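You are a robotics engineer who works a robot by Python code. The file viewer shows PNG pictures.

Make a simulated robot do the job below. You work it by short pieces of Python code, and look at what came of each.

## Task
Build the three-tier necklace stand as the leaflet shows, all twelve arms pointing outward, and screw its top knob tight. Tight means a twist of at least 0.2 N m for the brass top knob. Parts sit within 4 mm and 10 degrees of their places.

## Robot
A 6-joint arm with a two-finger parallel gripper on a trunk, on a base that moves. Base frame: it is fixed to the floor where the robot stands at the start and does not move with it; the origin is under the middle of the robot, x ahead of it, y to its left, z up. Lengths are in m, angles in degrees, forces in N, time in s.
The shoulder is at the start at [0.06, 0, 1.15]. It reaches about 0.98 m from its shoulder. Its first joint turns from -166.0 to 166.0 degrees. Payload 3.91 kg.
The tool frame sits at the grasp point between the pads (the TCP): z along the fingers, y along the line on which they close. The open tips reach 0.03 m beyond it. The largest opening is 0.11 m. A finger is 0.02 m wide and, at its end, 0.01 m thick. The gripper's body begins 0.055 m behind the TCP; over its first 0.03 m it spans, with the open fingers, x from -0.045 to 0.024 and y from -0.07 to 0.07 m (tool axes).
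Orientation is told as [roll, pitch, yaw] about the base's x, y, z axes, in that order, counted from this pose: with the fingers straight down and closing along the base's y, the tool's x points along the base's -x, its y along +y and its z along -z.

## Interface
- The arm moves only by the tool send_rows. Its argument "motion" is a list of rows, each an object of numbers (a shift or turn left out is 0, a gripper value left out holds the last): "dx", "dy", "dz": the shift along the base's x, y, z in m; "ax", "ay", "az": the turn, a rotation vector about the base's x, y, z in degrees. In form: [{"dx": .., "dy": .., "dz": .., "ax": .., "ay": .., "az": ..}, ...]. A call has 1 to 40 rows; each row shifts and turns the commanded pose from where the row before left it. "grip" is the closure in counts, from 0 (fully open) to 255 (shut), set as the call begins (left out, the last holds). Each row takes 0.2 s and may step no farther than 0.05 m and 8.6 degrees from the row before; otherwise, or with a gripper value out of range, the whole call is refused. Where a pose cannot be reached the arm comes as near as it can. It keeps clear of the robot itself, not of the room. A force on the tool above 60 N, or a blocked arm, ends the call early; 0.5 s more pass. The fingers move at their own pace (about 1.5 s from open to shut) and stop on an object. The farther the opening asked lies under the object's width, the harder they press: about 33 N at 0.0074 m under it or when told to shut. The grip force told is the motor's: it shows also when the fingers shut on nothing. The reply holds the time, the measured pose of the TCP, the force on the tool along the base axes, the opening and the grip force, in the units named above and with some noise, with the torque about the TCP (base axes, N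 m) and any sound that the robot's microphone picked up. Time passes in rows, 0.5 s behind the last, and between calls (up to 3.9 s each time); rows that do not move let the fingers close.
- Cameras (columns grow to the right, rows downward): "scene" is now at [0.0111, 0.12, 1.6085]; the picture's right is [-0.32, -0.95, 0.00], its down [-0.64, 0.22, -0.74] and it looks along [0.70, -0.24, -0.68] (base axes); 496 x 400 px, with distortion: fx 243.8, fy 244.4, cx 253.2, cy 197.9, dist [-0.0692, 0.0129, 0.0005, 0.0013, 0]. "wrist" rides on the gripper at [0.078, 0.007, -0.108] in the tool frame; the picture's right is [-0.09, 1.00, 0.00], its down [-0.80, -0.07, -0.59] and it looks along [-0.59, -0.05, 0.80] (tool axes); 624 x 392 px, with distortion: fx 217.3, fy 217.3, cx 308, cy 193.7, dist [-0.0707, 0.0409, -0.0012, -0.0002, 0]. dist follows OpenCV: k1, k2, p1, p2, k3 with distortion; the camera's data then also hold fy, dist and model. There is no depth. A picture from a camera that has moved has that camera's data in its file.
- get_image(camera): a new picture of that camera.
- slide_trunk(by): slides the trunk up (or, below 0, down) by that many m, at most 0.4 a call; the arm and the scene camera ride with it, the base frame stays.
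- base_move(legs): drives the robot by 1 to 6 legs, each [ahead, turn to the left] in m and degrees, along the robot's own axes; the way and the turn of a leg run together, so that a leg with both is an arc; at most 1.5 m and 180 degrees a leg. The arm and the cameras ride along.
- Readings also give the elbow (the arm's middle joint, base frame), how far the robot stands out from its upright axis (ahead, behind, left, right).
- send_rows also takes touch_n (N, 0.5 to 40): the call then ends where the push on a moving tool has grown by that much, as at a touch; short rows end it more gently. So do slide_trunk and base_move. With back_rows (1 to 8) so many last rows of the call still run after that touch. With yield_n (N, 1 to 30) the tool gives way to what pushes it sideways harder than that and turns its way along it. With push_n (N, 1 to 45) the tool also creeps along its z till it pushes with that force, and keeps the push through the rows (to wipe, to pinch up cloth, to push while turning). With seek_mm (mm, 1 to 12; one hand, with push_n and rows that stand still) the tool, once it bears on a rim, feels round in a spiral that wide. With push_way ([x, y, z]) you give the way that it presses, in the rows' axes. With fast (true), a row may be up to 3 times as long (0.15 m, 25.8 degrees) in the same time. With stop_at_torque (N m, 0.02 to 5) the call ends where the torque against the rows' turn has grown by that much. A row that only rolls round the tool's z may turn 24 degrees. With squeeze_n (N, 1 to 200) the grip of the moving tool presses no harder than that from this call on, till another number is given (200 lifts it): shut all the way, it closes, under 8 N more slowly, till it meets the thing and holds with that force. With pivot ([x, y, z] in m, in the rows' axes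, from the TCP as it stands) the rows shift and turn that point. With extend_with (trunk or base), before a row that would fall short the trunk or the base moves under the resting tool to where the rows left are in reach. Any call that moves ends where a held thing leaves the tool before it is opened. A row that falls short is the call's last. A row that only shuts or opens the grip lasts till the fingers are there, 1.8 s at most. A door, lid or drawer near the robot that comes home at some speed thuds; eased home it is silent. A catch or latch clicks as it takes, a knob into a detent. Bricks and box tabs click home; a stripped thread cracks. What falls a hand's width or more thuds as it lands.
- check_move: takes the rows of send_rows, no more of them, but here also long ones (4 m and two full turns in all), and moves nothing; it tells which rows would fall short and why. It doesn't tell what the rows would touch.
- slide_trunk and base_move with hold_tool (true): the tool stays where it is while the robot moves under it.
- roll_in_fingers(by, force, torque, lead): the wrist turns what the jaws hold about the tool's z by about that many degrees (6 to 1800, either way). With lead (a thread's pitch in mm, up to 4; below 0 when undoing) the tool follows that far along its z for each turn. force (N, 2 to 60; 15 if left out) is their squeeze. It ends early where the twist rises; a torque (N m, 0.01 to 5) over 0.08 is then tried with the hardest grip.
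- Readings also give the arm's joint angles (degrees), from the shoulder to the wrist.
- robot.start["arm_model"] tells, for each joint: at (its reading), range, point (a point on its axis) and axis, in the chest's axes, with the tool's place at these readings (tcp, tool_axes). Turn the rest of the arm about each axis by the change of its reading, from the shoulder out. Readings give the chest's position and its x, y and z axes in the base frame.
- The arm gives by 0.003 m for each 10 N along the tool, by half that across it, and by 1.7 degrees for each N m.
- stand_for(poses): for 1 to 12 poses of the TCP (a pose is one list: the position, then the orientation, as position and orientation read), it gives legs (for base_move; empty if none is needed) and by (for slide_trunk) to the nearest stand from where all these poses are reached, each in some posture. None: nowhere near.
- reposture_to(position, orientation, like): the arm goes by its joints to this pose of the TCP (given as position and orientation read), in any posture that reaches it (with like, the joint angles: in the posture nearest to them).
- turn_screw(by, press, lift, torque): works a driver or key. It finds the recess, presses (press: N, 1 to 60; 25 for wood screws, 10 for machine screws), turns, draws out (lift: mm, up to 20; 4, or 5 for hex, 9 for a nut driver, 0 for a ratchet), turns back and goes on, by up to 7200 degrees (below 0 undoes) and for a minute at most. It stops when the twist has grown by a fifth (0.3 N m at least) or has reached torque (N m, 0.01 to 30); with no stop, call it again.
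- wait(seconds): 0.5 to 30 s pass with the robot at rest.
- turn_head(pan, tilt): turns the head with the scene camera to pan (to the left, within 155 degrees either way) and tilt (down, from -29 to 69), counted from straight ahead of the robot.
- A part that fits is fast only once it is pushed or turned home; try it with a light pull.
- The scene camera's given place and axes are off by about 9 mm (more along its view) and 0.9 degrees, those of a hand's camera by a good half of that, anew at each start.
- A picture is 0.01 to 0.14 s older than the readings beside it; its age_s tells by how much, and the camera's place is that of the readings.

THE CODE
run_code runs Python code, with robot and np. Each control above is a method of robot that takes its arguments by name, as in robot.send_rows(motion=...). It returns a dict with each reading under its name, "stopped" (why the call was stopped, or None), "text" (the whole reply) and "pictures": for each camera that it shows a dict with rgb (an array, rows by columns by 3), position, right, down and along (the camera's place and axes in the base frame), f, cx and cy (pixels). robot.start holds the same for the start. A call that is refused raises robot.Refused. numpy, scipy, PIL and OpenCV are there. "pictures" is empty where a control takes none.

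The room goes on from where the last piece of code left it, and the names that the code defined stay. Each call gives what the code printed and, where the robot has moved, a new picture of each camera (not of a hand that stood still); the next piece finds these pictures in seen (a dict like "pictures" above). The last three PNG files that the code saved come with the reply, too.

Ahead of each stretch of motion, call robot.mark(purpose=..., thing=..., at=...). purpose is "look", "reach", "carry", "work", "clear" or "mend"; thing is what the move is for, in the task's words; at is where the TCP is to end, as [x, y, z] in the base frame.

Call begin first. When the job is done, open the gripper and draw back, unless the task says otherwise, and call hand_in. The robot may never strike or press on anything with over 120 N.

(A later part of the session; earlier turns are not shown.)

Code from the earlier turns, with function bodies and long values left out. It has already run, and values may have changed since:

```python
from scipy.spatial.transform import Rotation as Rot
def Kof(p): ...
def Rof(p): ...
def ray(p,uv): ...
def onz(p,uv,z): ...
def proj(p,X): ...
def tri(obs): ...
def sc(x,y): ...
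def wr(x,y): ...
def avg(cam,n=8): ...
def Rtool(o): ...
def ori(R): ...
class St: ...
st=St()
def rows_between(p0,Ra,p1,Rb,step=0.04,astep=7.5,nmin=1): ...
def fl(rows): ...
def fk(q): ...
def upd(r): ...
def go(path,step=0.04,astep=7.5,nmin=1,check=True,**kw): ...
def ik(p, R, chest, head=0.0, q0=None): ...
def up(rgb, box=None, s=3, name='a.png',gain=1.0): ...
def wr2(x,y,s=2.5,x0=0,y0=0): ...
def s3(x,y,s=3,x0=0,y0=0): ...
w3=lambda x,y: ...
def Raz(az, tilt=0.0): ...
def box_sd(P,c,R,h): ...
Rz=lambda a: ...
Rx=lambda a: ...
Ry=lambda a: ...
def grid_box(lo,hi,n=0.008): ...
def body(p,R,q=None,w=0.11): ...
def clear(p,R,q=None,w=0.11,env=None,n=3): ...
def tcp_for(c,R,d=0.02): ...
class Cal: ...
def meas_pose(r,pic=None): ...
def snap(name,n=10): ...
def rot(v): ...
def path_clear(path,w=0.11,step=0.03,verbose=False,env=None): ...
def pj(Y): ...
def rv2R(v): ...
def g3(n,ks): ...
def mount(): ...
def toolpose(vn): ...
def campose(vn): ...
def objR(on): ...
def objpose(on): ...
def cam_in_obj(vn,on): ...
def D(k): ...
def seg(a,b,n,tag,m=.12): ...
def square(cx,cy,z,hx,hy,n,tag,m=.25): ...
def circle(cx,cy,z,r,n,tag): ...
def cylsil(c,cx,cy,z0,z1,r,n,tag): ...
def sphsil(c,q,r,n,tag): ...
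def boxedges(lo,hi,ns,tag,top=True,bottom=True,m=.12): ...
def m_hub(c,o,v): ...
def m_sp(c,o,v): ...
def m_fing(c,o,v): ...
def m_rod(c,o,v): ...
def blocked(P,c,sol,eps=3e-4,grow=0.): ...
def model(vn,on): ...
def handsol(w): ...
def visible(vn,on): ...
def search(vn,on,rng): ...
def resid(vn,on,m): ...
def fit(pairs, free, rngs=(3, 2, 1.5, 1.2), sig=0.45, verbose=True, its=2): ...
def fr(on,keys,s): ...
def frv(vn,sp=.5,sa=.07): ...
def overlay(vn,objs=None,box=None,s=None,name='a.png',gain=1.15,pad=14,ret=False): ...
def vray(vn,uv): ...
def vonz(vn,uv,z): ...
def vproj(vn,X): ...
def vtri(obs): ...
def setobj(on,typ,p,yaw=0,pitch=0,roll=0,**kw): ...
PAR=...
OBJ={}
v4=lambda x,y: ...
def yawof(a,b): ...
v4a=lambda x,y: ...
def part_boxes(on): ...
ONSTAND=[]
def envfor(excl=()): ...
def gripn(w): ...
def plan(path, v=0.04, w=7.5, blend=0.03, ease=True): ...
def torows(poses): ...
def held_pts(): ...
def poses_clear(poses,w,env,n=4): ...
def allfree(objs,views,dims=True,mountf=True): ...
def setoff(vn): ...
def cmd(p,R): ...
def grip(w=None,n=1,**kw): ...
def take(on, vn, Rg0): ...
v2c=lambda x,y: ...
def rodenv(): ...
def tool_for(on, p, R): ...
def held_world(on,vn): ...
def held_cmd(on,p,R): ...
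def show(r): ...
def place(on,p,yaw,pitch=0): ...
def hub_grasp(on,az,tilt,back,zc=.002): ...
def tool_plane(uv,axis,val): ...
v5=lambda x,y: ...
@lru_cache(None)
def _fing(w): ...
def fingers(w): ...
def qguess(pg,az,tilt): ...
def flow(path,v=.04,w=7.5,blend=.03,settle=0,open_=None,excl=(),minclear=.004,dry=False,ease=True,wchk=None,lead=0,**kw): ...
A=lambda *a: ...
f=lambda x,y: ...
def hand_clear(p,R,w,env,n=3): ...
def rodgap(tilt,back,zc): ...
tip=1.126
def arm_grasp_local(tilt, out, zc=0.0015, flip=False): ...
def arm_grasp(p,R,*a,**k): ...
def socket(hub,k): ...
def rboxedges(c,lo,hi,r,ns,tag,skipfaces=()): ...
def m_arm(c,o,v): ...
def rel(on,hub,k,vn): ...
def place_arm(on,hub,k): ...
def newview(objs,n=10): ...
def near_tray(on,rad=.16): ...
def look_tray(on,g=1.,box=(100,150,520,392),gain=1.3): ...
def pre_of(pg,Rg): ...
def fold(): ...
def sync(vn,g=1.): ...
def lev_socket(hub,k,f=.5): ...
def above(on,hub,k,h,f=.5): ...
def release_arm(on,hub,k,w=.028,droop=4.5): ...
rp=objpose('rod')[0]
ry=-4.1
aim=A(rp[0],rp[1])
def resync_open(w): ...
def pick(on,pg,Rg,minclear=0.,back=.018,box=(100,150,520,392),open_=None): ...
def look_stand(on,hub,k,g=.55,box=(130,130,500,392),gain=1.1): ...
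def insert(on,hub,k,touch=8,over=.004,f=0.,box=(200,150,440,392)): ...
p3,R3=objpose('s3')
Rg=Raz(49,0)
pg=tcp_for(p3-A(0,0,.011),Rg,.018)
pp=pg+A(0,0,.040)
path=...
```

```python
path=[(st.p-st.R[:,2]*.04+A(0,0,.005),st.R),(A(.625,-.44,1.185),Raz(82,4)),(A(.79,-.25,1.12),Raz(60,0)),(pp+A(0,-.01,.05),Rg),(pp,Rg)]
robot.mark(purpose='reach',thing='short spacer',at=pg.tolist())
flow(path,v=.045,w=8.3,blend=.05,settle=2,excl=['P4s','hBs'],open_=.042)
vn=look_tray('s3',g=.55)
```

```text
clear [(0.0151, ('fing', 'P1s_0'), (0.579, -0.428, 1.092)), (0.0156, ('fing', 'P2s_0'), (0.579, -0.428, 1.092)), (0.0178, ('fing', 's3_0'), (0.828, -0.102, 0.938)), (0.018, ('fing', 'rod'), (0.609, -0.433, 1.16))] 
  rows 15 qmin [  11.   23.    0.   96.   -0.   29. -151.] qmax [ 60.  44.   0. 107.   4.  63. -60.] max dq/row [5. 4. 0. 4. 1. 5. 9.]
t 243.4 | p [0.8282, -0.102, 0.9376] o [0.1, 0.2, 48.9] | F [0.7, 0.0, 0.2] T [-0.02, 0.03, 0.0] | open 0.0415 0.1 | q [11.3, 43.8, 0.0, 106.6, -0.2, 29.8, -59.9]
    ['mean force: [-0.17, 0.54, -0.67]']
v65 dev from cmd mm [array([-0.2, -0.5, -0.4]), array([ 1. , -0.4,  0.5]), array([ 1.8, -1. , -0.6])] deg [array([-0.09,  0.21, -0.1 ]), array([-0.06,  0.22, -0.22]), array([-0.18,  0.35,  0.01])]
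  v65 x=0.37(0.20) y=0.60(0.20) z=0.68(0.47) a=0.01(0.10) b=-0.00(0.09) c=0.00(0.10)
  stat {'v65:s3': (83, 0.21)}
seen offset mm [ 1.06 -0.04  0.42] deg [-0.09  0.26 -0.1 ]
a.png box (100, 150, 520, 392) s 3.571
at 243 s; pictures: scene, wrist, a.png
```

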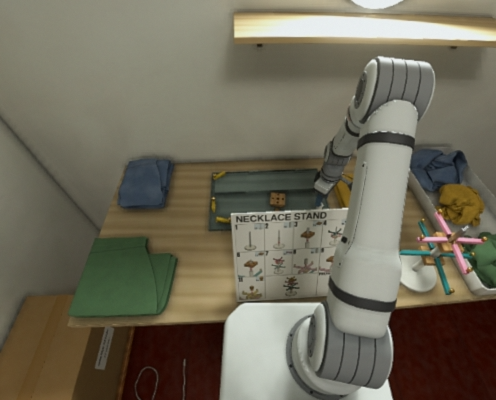

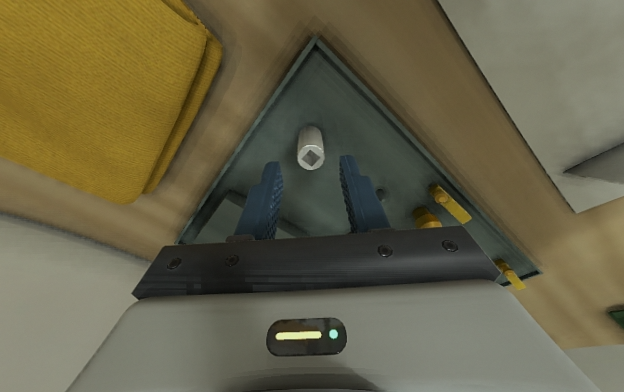

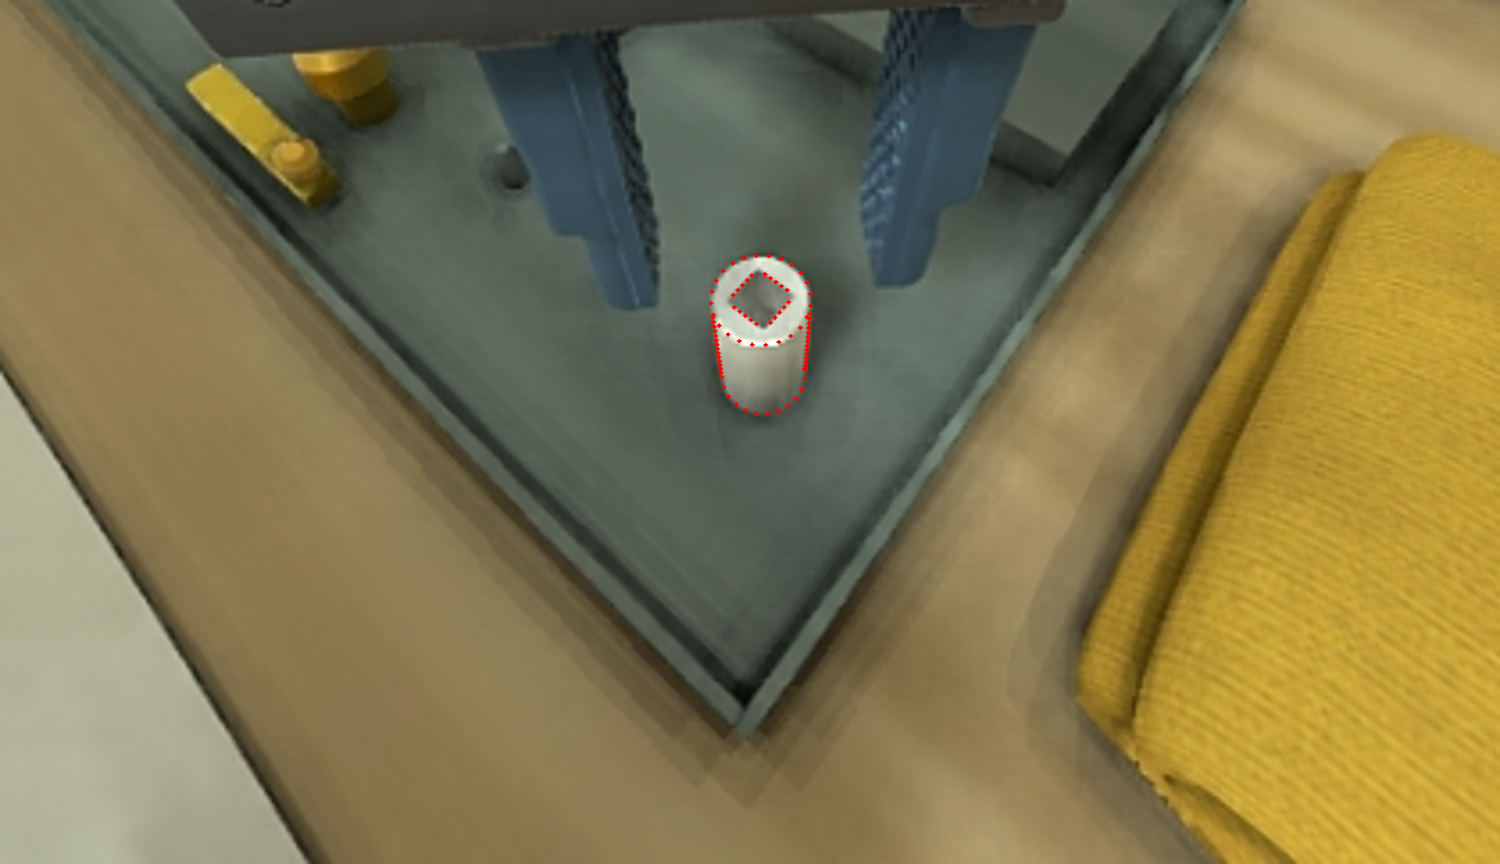

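```python
vn=pick('s3',pg,Rg,back=.02,box=(220,150,420,330))
L3=D('L.s3') if False else PAR['L.s3']/1e3
print({k:round(v,2) for k,v in PAR.items() if k.startswith('s3h')},rp,ry,aim,tip)
```

```text
clear [(0.0196, ('fing', 'rimR'), (0.828, -0.102, 0.898)), (0.0213, ('fing', 'floor'), (0.828, -0.102, 0.898)), (0.0329, ('fing', 'rimF'), (0.828, -0.102, 0.898)), (0.0585, ('fing', 'ycloth'), (0.828, -0.102, 0.898))] 
  rows 6 qmin [ 11.  44.   0. 106.  -0.  25. -60.] qmax [ 11.  49.   0. 107.  -0.  29. -60.] max dq/row [0. 1. 0. 0. 0. 1. 0.]
t 245.4 | p [0.8277, -0.1009, 0.897] o [0.2, 0.2, 48.9] | F [0.3, -0.1, -0.2] T [-0.03, -0.01, -0.03] | open 0.0415 0.0 | q [11.3, 48.6, 0.0, 106.0, -0.2, 25.7, -60.0]
t 246.2 | p [0.8289, -0.1007, 0.8981] o [-0.1, 0.0, 48.9] | F [0.9, 0.3, 0.3] T [0.06, 0.04, -0.05] | open 0.0211 33.2 | q [11.3, 48.5, 0.0, 106.1, -0.1, 25.3, -60.1]
    ['mean force: [-0.1, -0.02, -0.1]']
v66 dev from cmd mm [array([0.5, 0.8, 0.1]), array([-0.2,  0. , -0.3]), array([-0. , -0.6, -0.7])] deg [array([-0.07, -0.08, -0.1 ]), array([-0.06, -0.09, -0.1 ]), array([-0.16,  0.03,  0.  ])]
  v66 x=-0.30(0.21) y=-0.34(0.20) z=-0.29(0.41) a=-0.00(0.08) b=0.00(0.08) c=0.00(0.08)
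seen offset mm [-0.11 -0.14 -0.54] deg [-0.1  -0.04 -0.07]
in hand [ 0.19  0.02 -6.46] [-44.86   0.04   0.1 ]
  s3h x=0.19(0.26) y=0.04(0.11) z=-6.40(0.40) yaw=-44.86(0.39) pitch=-0.02(0.28)
  stat {'v66:s3h': (40, 0.26)}
a.png box (220, 150, 420, 330) s 5.556
{'s3h.x': 0.19, 's3h.y': 0.04, 's3h.z': -6.4, 's3h.yaw': -44.86, 's3h.pitch': -0.02, 's3h.roll': 0.1} [ 0.58   -0.3952  0.8533] -4.1 [ 0.58   -0.3952] 1.126
at 246 s; pictures: scene, wrist, a.png
```

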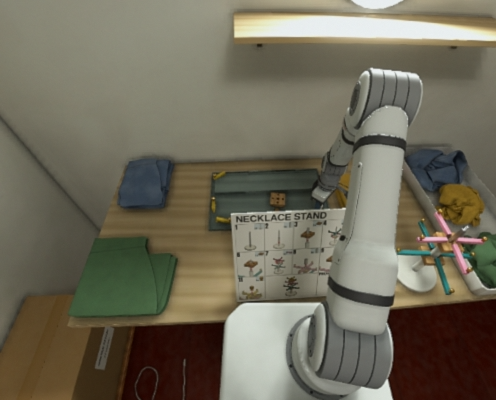

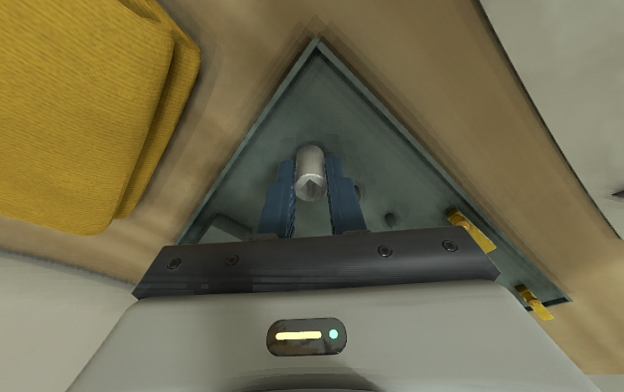

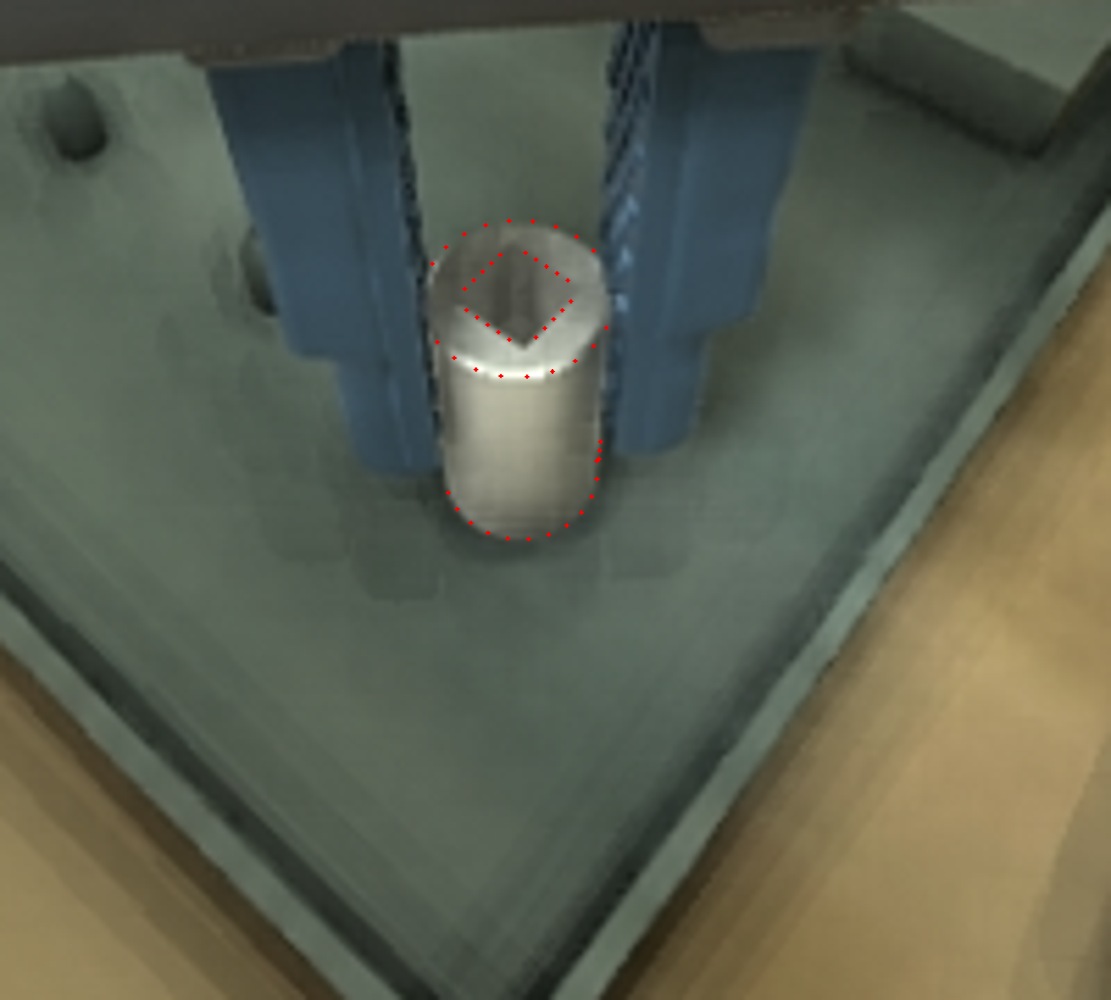

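```python
Rt=Rz(ry)
pa,Ra=tool_for('s3h',A(aim[0],aim[1],tip+.011+L3),Rt);print(pa,yawof([0,0],-Ra[:2,0]))
path=[(st.p+A(0,0,.09),st.R),(A(.76,-.27,1.17),Raz(45,0)),(pa+A(.012,.008,.03),Ra),(pa,Ra)]
robot.mark(purpose='carry',thing='short spacer',at=tool_for('s3h',A(aim[0],aim[1],1.0487+L3),Rt)[0].tolist())
flow(path,v=.045,w=8.3,blend=[.045,.06,.02],settle=3,excl=['floor'],minclear=.006)
vn=newview(['rod']+ONSTAND+['s3h'],12)
fit([(vn,o) for o in ['rod','hBs','hCs','s3h']],{**frv(vn,.5),**fr('s3h','x y z',.25),**fr('s3h','yaw pitch',.4),**fr('hBs','yaw',1.5)},rngs=(3,2,1.5,1.2));sync(vn,.55)
pw,Rw=held_world('s3h',vn);print('bottom',((pw-Rw[:,2]*L3-A(aim[0],aim[1],tip))*1e3).round(2),Rot.from_matrix(Rw).as_euler('ZYX',degrees=True).round(2))
overlay(vn,name='a.png',box=(200,170,430,350),gain=1.0)
```

```text
[ 0.5799 -0.3953  1.187 ] 40.76067759799035
clear [(0.0106, ('held', 'rod'), (0.58, -0.395, 1.187)), (0.0307, ('fing', 'rod'), (0.58, -0.395, 1.187)), (0.0316, ('fing', 'rimR'), (0.828, -0.102, 0.908)), (0.0337, ('held', 'rimR'), (0.828, -0.102, 0.908))] 
  rows 15 qmin [ 11.  14.   0. 103.  -0.  26. -97.] qmax [ 57.  47.   0. 108.  -0.  61. -60.] max dq/row [5. 5. 0. 2. 0. 4. 4.]
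t 249.9 | p [0.5798, -0.3944, 1.1868] o [0.0, -0.4, 41.0] | F [-0.1, 1.1, -0.7] T [0.0, 0.02, 0.0] | open 0.021 33.8 | q [56.8, 15.0, 0.0, 107.8, 0.4, 57.2, -97.9]
    ['mean force: [-0.16, -0.55, -0.42]']
v67 dev from cmd mm [array([-0.1,  0.9, -0.2]), array([-0.2,  1.5, -0.1]), array([ 0.2,  0.8, -0.6])] deg [array([ 0.36, -0.33,  0.24]), array([ 0.29, -0.31,  0.13]), array([ 0.24, -0.23,  0.19])]
  v67 x=-0.24(0.23) y=-0.05(0.18) z=0.15(0.42) a=-0.04(0.04) b=0.03(0.05) c=0.00(0.07)
  s3h x=0.31(0.15) y=0.04(0.09) z=-6.39(0.20) yaw=-44.87(0.39) pitch=0.24(0.29)
  hBs yaw=-2.09(0.53)
  stat {'v67:rod': (77, 0.19), 'v67:hBs': (58, 0.64), 'v67:hCs': (29, 0.79), 'v67:s3h': (51, 0.3)}
seen offset mm [-0.3   0.98 -0.13] deg [ 0.26 -0.26  0.19]
bottom [-0.18  1.3  10.89] [-3.93  0.02  0.28]
a.png box (200, 170, 430, 350) s 5.556
at 250 s; pictures: scene, wrist, a.png
```

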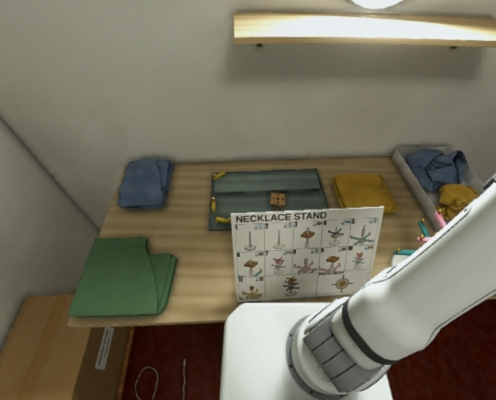

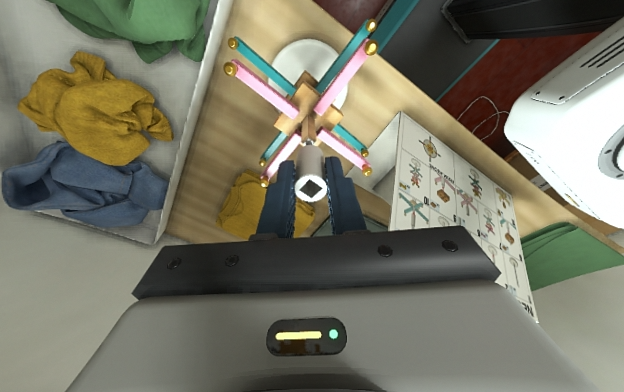

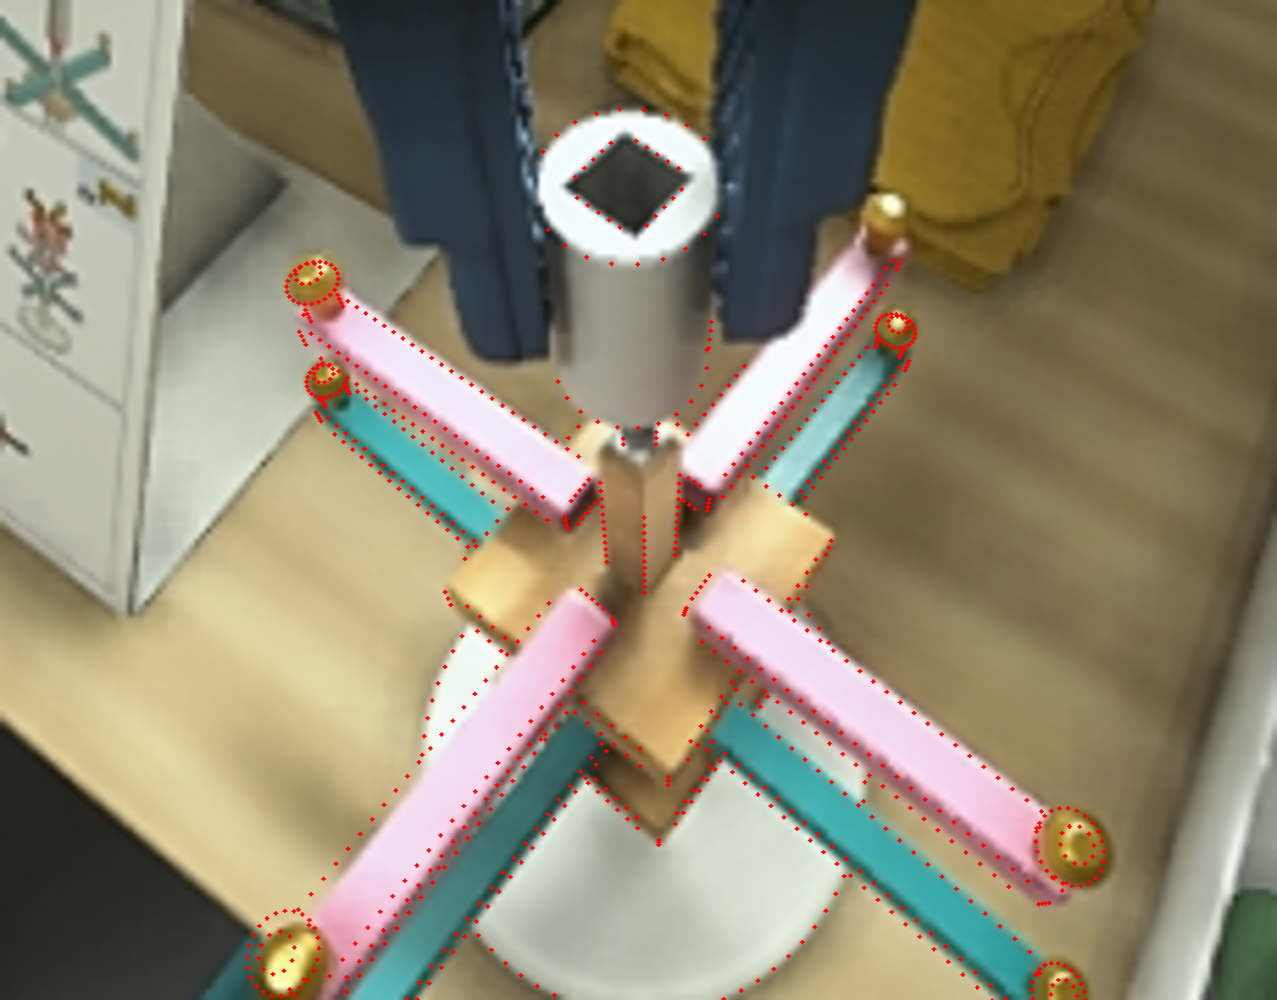

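```python
r=flow([tool_for('s3h',A(aim[0],aim[1],tip+.002+L3),Rt),tool_for('s3h',A(aim[0],aim[1],1.0487-.004+L3),Rt)],v=.005,blend=.002,ease=False,touch_n=6,minclear=None)
vn=newview(['rod']+ONSTAND+['s3h'],8)
fit([(vn,o) for o in ['rod','hBs','hCs','s3h']],{**frv(vn,.5),**fr('s3h','x y z',.25),**fr('s3h','yaw pitch',.4),**fr('hBs','yaw',1.5)},rngs=(2,1.5,1.2))
pw,Rw=held_world('s3h',vn);print('top',pw,'bottom',pw-Rw[:,2]*L3,Rot.from_matrix(Rw).as_euler('ZYX',degrees=True).round(2))
overlay(vn,name='a.png',box=(200,140,430,330),gain=1.0)
```

```text
t 254.3 | p [0.58, -0.3945, 1.0999] o [0.1, -0.3, 40.9] | F [-0.6, 0.6, 1.3] T [0.02, -0.01, -0.01] | open 0.021 33.0 | q [56.9, 22.0, 0.0, 113.0, 0.4, 44.9, -98.1]
    ["stopped in row 19: the force on the tool changed by as much as was asked; the commanded pose now lies on the row's line, as far along as the tool got"]
v68 dev from cmd mm [array([ 0.2,  0.9, -0.4]), array([ 0.2, -0.7,  0.5]), array([-0.3, -0.1,  0. ])] deg [array([0.39, 0.07, 0.13]), array([ 0.19, -0.06,  0.15]), array([0.25, 0.06, 0.14])]
  v68 x=-0.24(0.17) y=-0.77(0.13) z=0.20(0.39) a=-0.06(0.04) b=0.02(0.04) c=-0.00(0.07)
  s3h x=0.21(0.16) y=0.14(0.11) z=-6.48(0.22) yaw=-44.86(0.40) pitch=0.32(0.31)
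  hBs yaw=-1.72(0.46)
  stat {'v68:rod': (49, 0.19), 'v68:hBs': (47, 0.7), 'v68:hCs': (33, 0.5), 'v68:s3h': (34, 0.35)}
top [ 0.5797 -0.3957  1.094 ] bottom [ 0.5796 -0.3955  1.0504] [-3.95  0.13  0.21]
a.png box (200, 140, 430, 330) s 5.263
at 254 s; pictures: scene, wrist, a.png
```

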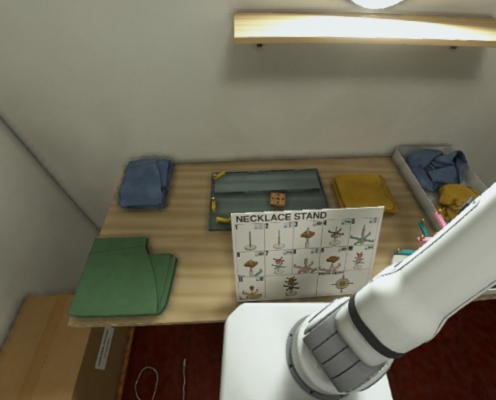

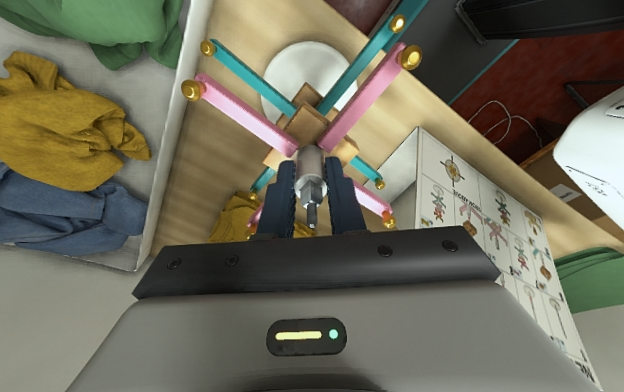

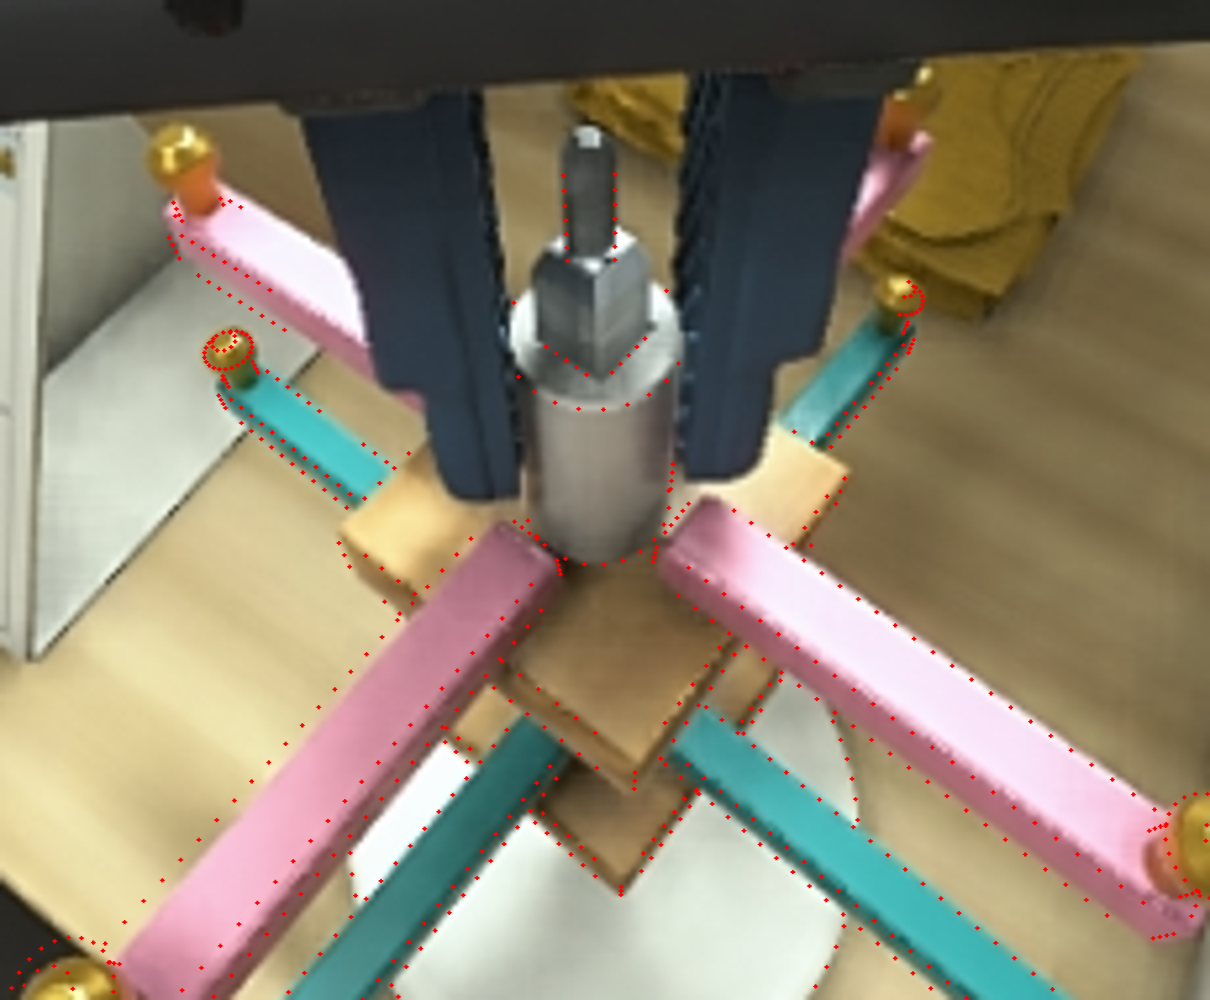

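```python
robot.mark(purpose='clear',thing='short spacer',at=[.585,-.39,1.19])
place('s3',A(.5801,-.3953,1.0928),-4.0)
resync_open(.042)
pg,Rg=hub_grasp('hA',-5.5,0,0.);pp=pg+A(0,0,.036);print(pg,pp)
path=[(st.p+A(0,0,.085),st.R),(A(.70,-.28,1.20),Raz(25,0)),(A(.82,-.08,1.09),Raz(3,0)),(pp+A(-.008,-.015,.05),Rg),(pp,Rg)]
flow(path,v=.045,w=8.3,blend=[.02,.06,.06,.04],excl=['s3s'],dry=True,wchk=.08)
flow(path+[(pg,Rg)],v=.045,w=8.3,blend=[.02,.06,.06,.04,.001],excl=['s3s','hA','rod','floor']+ONSTAND,dry=True,wchk=.08)
```

```text
t 255.1 | p [0.58, -0.3945, 1.0997] o [0.0, -0.3, 40.3] | F [-0.7, -0.5, -0.9] T [-0.01, 0.01, 0.02] | open 0.0417 0.1 | q [56.9, 22.1, 0.0, 113.0, 0.4, 44.9, -97.6]
    ['mean force: [-0.05, -0.1, 0.56]']
[0.8764 0.0564 0.8787] [0.8764 0.0564 0.9147]
clear [(0.0234, ('fing', 'hA_0'), (0.876, 0.056, 0.915)), (0.026, ('fing', 'P4s_0'), (0.58, -0.395, 1.111)), (0.0269, ('fing', 'P3s_0'), (0.58, -0.395, 1.111)), (0.0272, ('fing', 'P2s_0'), (0.58, -0.395, 1.111))] 
  rows 18 qmin [ -6.  14.   0.  98.  -0.  32. -97.] qmax [ 57.  50.   0. 113.   0.  58.  11.] max dq/row [ 5.  5.  0.  3.  0.  6. 10.]
clear [(0.027, ('fing', 'ridge'), (0.876, 0.056, 0.894)), (0.051, ('fing', 'leaflet'), (0.718, -0.248, 1.182)), (0.0521, ('fing', 'knob'), (0.875, 0.054, 0.911)), (0.0617, ('fore', 'shelf'), (0.8, -0.114, 1.108))] 
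  rows 19 qmin [ -6.  14.   0.  97.  -0.  29. -97.] qmax [ 57.  54.   0. 113.   0.  58.  11.] max dq/row [ 5.  5.  0.  3.  0.  6. 10.]
at 255 s; pictures: scene, wrist
```

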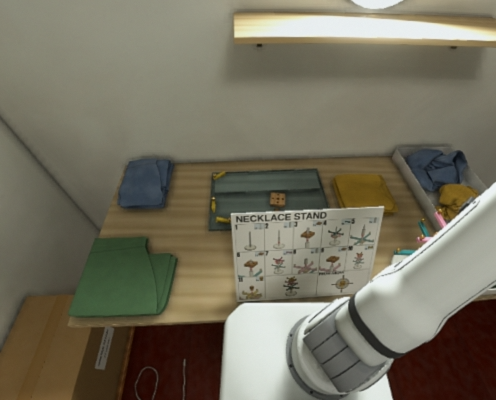

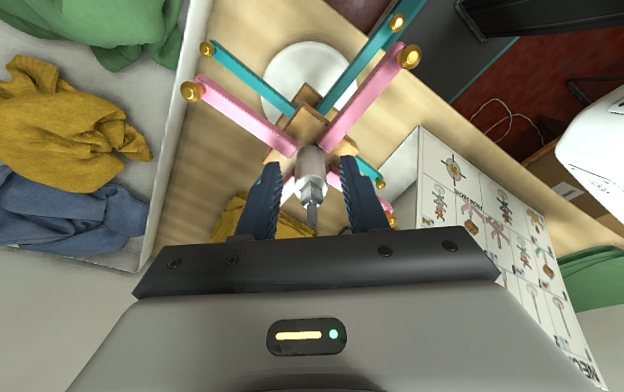

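```python
robot.mark(purpose='reach',thing='top hub',at=pg.tolist())
flow(path,v=.045,w=8.3,blend=[.02,.06,.06,.04],excl=['s3s'],settle=2,open_=.08)
vn=look_tray('hA',g=.55)
```

```text
clear [(0.0234, ('fing', 'hA_0'), (0.876, 0.056, 0.915)), (0.026, ('fing', 'P4s_0'), (0.58, -0.395, 1.111)), (0.0269, ('fing', 'P3s_0'), (0.58, -0.395, 1.111)), (0.0272, ('fing', 'P2s_0'), (0.58, -0.395, 1.111))] 
  rows 18 qmin [ -6.  14.   0.  98.  -0.  32. -97.] qmax [ 57.  50.   0. 113.   0.  58.  11.] max dq/row [ 5.  5.  0.  3.  0.  6. 10.]
t 259.4 | p [0.8753, 0.0552, 0.9144] o [0.0, 0.4, -5.1] | F [-0.1, 0.3, 0.3] T [-0.01, -0.02, -0.01] | open 0.0799 0.1 | q [-5.6, 49.9, 0.0, 97.8, 0.1, 32.6, 10.7]
    ['mean force: [-0.03, 0.08, -0.41]']
v69 dev from cmd mm [array([-1.1, -1.2, -0.3]), array([ 0.2, -1.6,  0.5]), array([ 0.7, -1.8,  0.1])] deg [array([0.04, 0.4 , 0.4 ]), array([0.02, 0.3 , 0.32]), array([-0.03,  0.41,  0.45])]
  v69 x=0.01(0.12) y=-0.40(0.11) z=0.30(0.16) a=-0.02(0.10) b=-0.02(0.09) c=-0.03(0.08)
  stat {'v69:hA': (138, 0.26), 'v69:Y4': (40, 0.66)}
seen offset mm [-0.26 -1.92  0.3 ] deg [-0.01  0.35  0.36]
a.png box (100, 150, 520, 392) s 3.571
at 259 s; pictures: scene, wrist, a.png
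```

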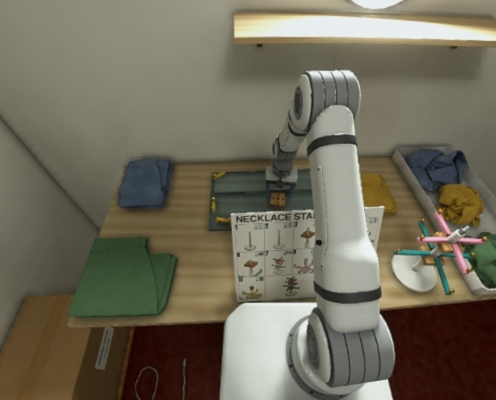

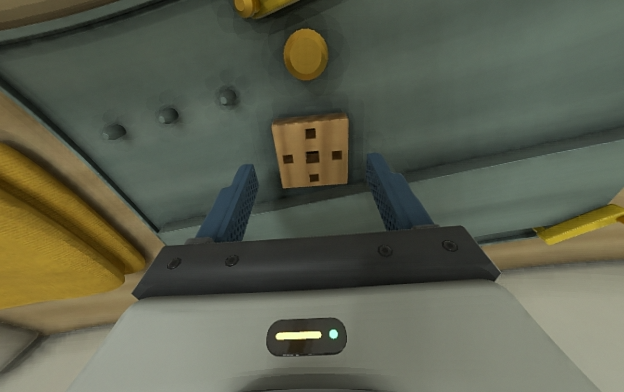

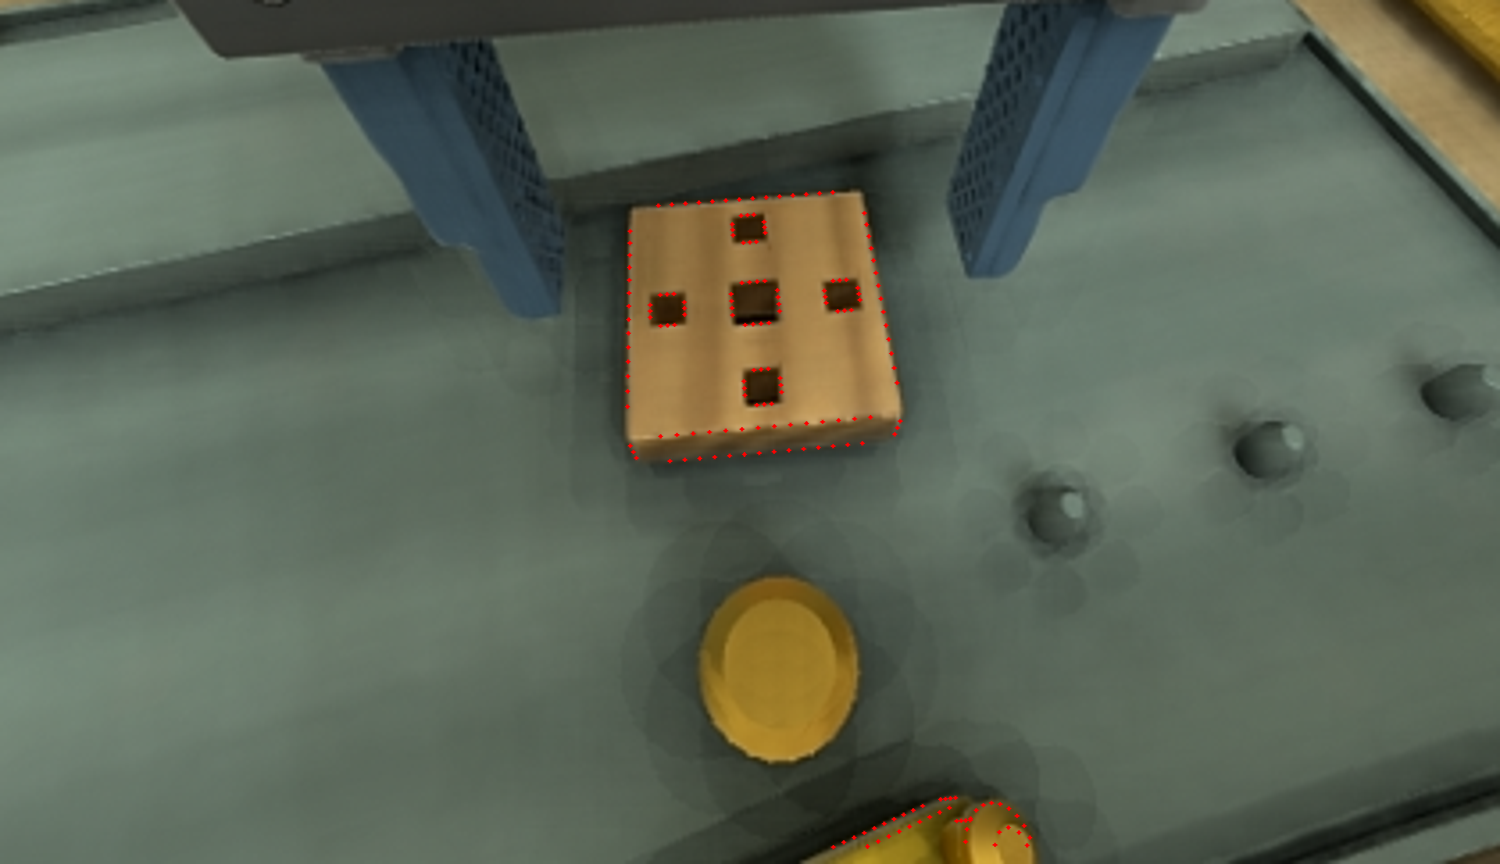

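```python
vn=pick('hA',pg+A(0,0,.0008),Rg,back=.018,box=(180,130,440,392))
```

```text
clear [(0.0028, ('fing', 'floor'), (0.876, 0.056, 0.88)), (0.027, ('fing', 'ridge'), (0.876, 0.056, 0.894)), (0.0531, ('fing', 'knob'), (0.876, 0.056, 0.908)), (0.0665, ('hand', 'knob'), (0.876, 0.056, 0.88))] 
  rows 5 qmin [-6. 50.  0. 97.  0. 29. 11.] qmax [-6. 54.  0. 98.  0. 32. 11.] max dq/row [0. 1. 0. 0. 0. 1. 0.]
t 261.4 | p [0.8769, 0.0574, 0.8791] o [0.0, 0.1, -5.6] | F [0.0, -0.5, -0.7] T [-0.02, 0.01, 0.01] | open 0.0799 0.1 | q [-5.8, 53.9, 0.0, 96.9, 0.0, 29.3, 11.2]
t 262.6 | p [0.8767, 0.0574, 0.8791] o [0.0, 0.2, -5.6] | F [0.4, -0.2, -0.3] T [-0.01, -0.01, 0.01] | open 0.0576 33.4 | q [-5.8, 53.9, 0.0, 96.8, 0.0, 29.5, 11.3]
    ['mean force: [-0.12, 0.17, 0.16]']
v70 dev from cmd mm [array([ 0.3,  1. , -0.4]), array([-0.1,  0.1,  0.5]), array([0.9, 0.7, 1.2])] deg [array([ 0.02,  0.2 , -0.1 ]), array([-0.02,  0.2 ,  0.01]), array([-0.05,  0.24,  0.07])]
  v70 x=-0.59(0.07) y=-0.72(0.07) z=-0.35(0.12) a=-0.01(0.08) b=-0.03(0.08) c=-0.01(0.07)
seen offset mm [-0.23 -0.04 -0.05] deg [-0.03  0.18 -0.01]
in hand [  0.28   0.08 -15.22] [-0.04 -0.18  0.05]
  hAh x=0.42(0.18) y=0.11(0.06) z=-15.38(0.27) yaw=-0.16(0.17) pitch=-0.04(0.26)
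  stat {'v70:hAh': (116, 0.28)}
a.png box (180, 130, 440, 392) s 3.817
at 263 s; pictures: scene, wrist, a.png
```

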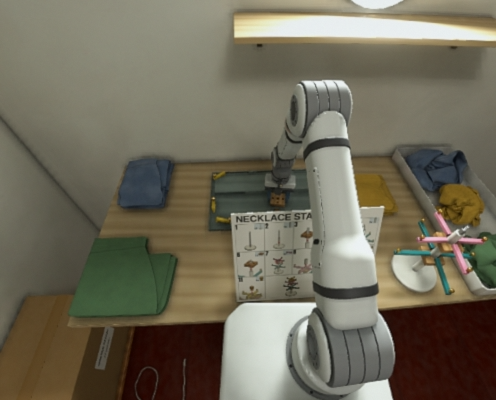

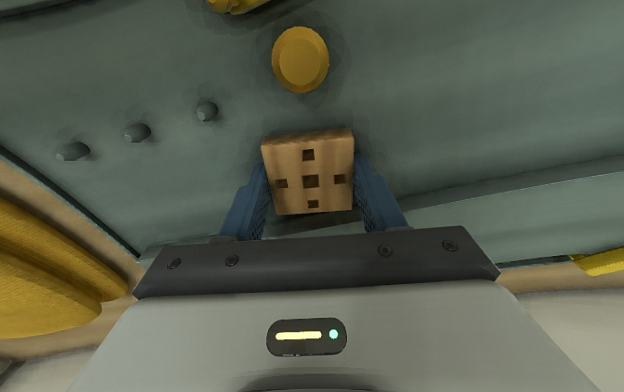

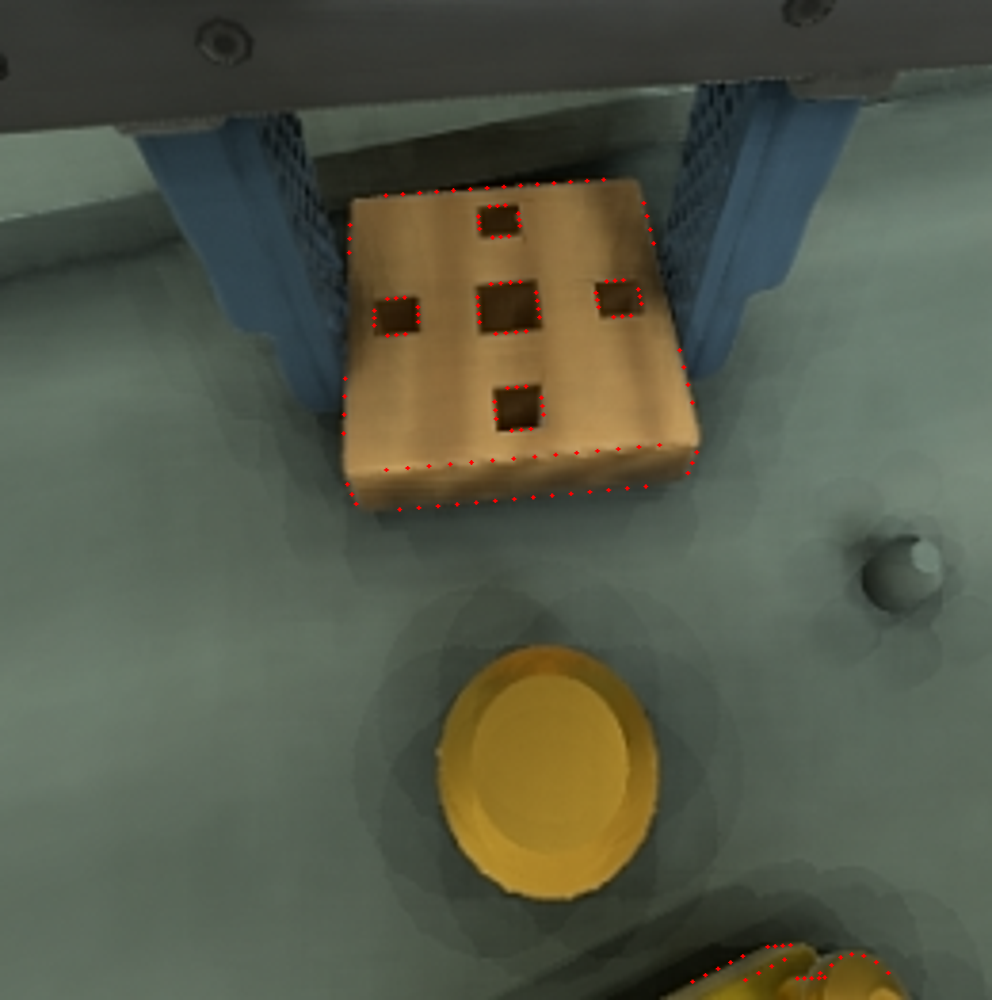

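```python
HT=.0177
pa,Ra=tool_for('hAh',A(aim[0],aim[1],tip+.011+HT),Rt);print(pa,yawof([0,0],-Ra[:2,0]))
path=[(st.p+A(-.003,0,.08),st.R),(A(.80,-.14,1.10),Ra),(A(.68,-.32,1.205),Ra),(pa+A(.008,.006,.028),Ra),(pa,Ra)]
robot.mark(purpose='carry',thing='top hub',at=tool_for('hAh',A(aim[0],aim[1],1.0928+HT),Rt)[0].tolist())
flow(path,v=.045,w=8.3,blend=[.04,.06,.06,.02],settle=3,excl=['floor','ridge'],minclear=.006)
vn=newview(['rod']+ONSTAND+['hAh'],12)
fit([(vn,o) for o in ['rod','hBs','hCs','s3s','hAh']],{**frv(vn,.5),**fr('hAh','x y z',.25),**fr('hAh','yaw pitch',.4),**fr('hBs','yaw',1.5)},rngs=(3,2,1.5,1.2));sync(vn,.55)
pw,Rw=held_world('hAh',vn);print('bottom',((pw-Rw[:,2]*HT-A(aim[0],aim[1],tip))*1e3).round(2),Rot.from_matrix(Rw).as_euler('ZYX',degrees=True).round(2))
overlay(vn,name='a.png',box=(180,150,450,392),gain=1.0)
```

```text
[ 0.5796 -0.3953  1.1701] -3.940554926604072
clear [(0.0106, ('held', 'rod'), (0.58, -0.395, 1.17)), (0.0264, ('held', 'knob'), (0.875, 0.056, 0.902)), (0.027, ('fing', 'rod'), (0.58, -0.395, 1.17)), (0.044, ('held', 'leaflet'), (0.727, -0.25, 1.164))] 
  rows 17 qmin [ -6.  14.   0.  97.  -0.  30. -53.] qmax [ 57.  53.   0. 109.  -0.  60.  11.] max dq/row [5. 5. 0. 3. 0. 4. 5.]
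t 266.7 | p [0.5791, -0.395, 1.1703] o [0.0, 0.1, -3.9] | F [0.0, 0.5, -0.4] T [0.0, 0.02, -0.01] | open 0.0576 32.9 | q [56.8, 16.2, 0.0, 109.0, -0.1, 54.8, -52.8]
    ['mean force: [-0.06, -0.14, -0.33]']
v71 dev from cmd mm [array([-0.5,  0.3,  0.2]), array([-0.9,  0.1,  0.1]), array([-0.3,  0.9,  0.1])] deg [array([0.05, 0.06, 0.04]), array([0.01, 0.02, 0.01]), array([-0.01,  0.07,  0.04])]
  v71 x=-0.86(0.23) y=0.11(0.25) z=-0.15(0.41) a=-0.05(0.05) b=0.01(0.05) c=-0.00(0.07)
  hAh x=0.67(0.12) y=0.19(0.05) z=-15.35(0.18) yaw=-0.09(0.16) pitch=0.15(0.25)
  hBs yaw=-1.21(0.58)
  stat {'v71:rod': (46, 0.11), 'v71:hBs': (36, 0.36), 'v71:hCs': (26, 0.46), 'v71:hAh': (127, 0.3)}
seen offset mm [-1.42  0.52 -0.01] deg [-0.03  0.06  0.03]
bottom [-1.25  0.57 11.02] [-4.    0.24 -0.04]
a.png box (180, 150, 450, 392) s 4.132
at 267 s; pictures: scene, wrist, a.png
```

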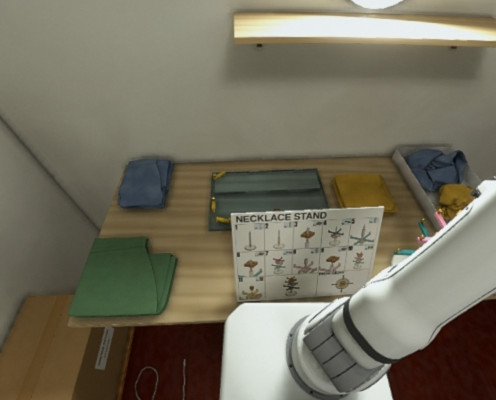

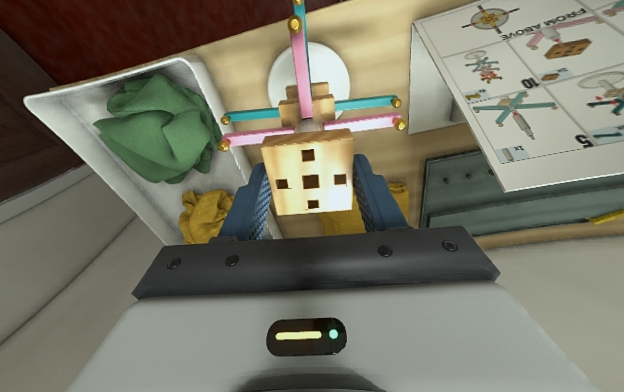

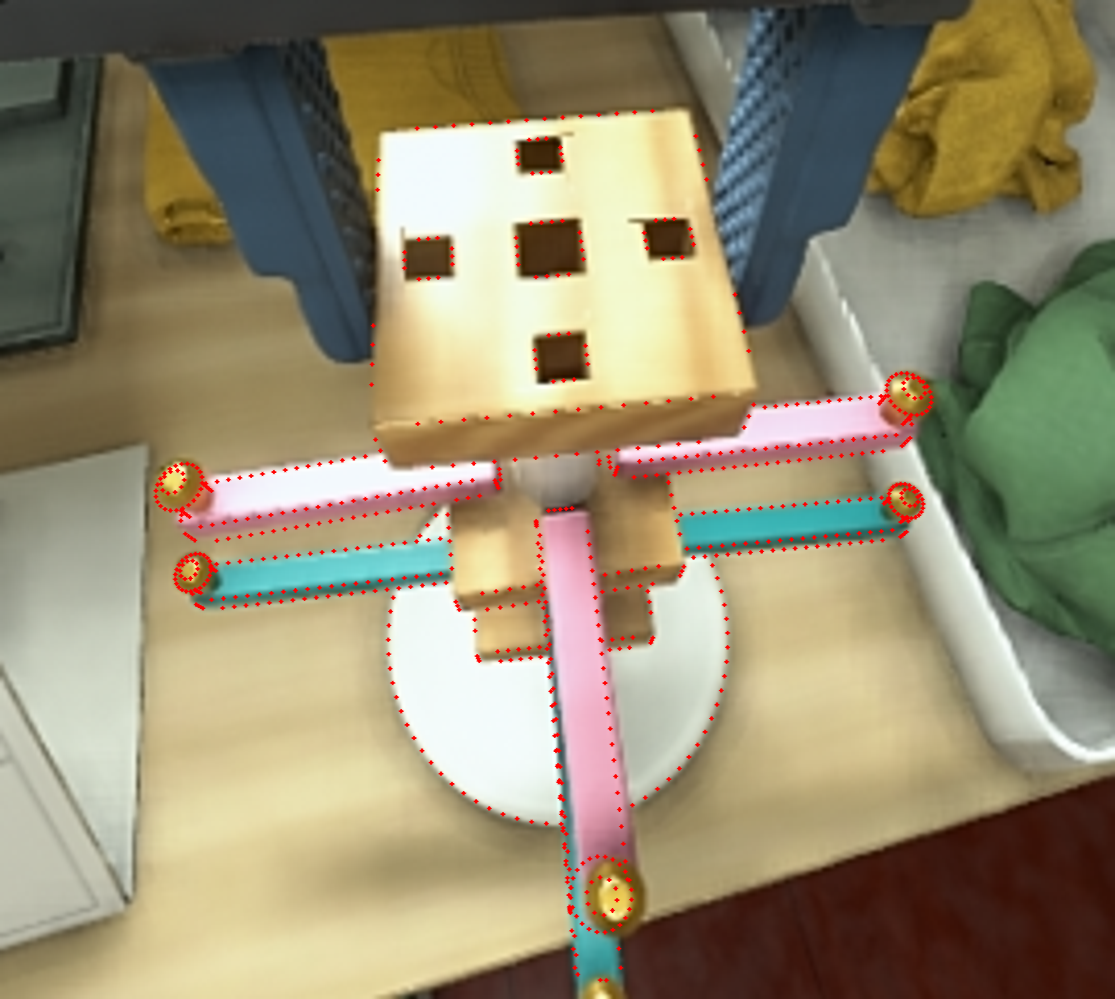

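```python
r=flow([tool_for('hAh',A(aim[0],aim[1],tip+.002+HT),Rt),tool_for('hAh',A(aim[0],aim[1],1.0928-.004+HT),Rt)],v=.004,blend=.002,ease=False,touch_n=6,minclear=None)
vn=newview(['rod']+ONSTAND+['hAh'],8)
fit([(vn,o) for o in ['rod','hBs','hCs','hAh']],{**frv(vn,.5),**fr('hAh','x y z',.25),**fr('hAh','yaw pitch',.4),**fr('hBs','yaw',1.5)},rngs=(2,1.5,1.2))
pw,Rw=held_world('hAh',vn);print('top',pw,'bottom',pw-Rw[:,2]*HT,Rot.from_matrix(Rw).as_euler('ZYX',degrees=True).round(2))
overlay(vn,name='a.png',box=(180,150,450,392),gain=1.0)
```

```text
t 270.1 | p [0.5773, -0.3956, 1.1268] o [-0.1, -0.5, -3.9] | F [-0.4, 0.1, 1.0] T [0.04, 0.02, 0.02] | open 0.0576 33.1 | q [57.0, 19.4, 0.0, 111.9, 0.5, 48.3, -53.4]
    ["stopped in row 13: the force on the tool changed by as much as was asked; the commanded pose now lies on the row's line, as far along as the tool got"]
v72 dev from cmd mm [array([-2. , -0.3, -0.4]), array([-0.2, -0.5,  0.7]), array([-0. , -0. , -0.3])] deg [array([-0.08, -0.35,  0.11]), array([-0.07, -0.39,  0.09]), array([-0.03, -0.2 ,  0.11])]
  v72 x=-0.26(0.20) y=0.06(0.12) z=-0.10(0.32) a=-0.02(0.03) b=-0.01(0.05) c=-0.00(0.07)
  hAh x=0.67(0.12) y=0.20(0.06) z=-15.40(0.18) yaw=-0.05(0.17) pitch=0.24(0.25)
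  hBs yaw=-1.30(0.50)
  stat {'v72:rod': (59, 0.21), 'v72:hBs': (30, 0.4), 'v72:hCs': (29, 0.24), 'v72:hAh': (118, 0.32)}
top [ 0.5789 -0.3954  1.1116] bottom [ 0.579  -0.3954  1.0939] [-3.96 -0.24 -0.06]
a.png box (180, 150, 450, 392) s 4.132
at 270 s; pictures: scene, wrist, a.png
```

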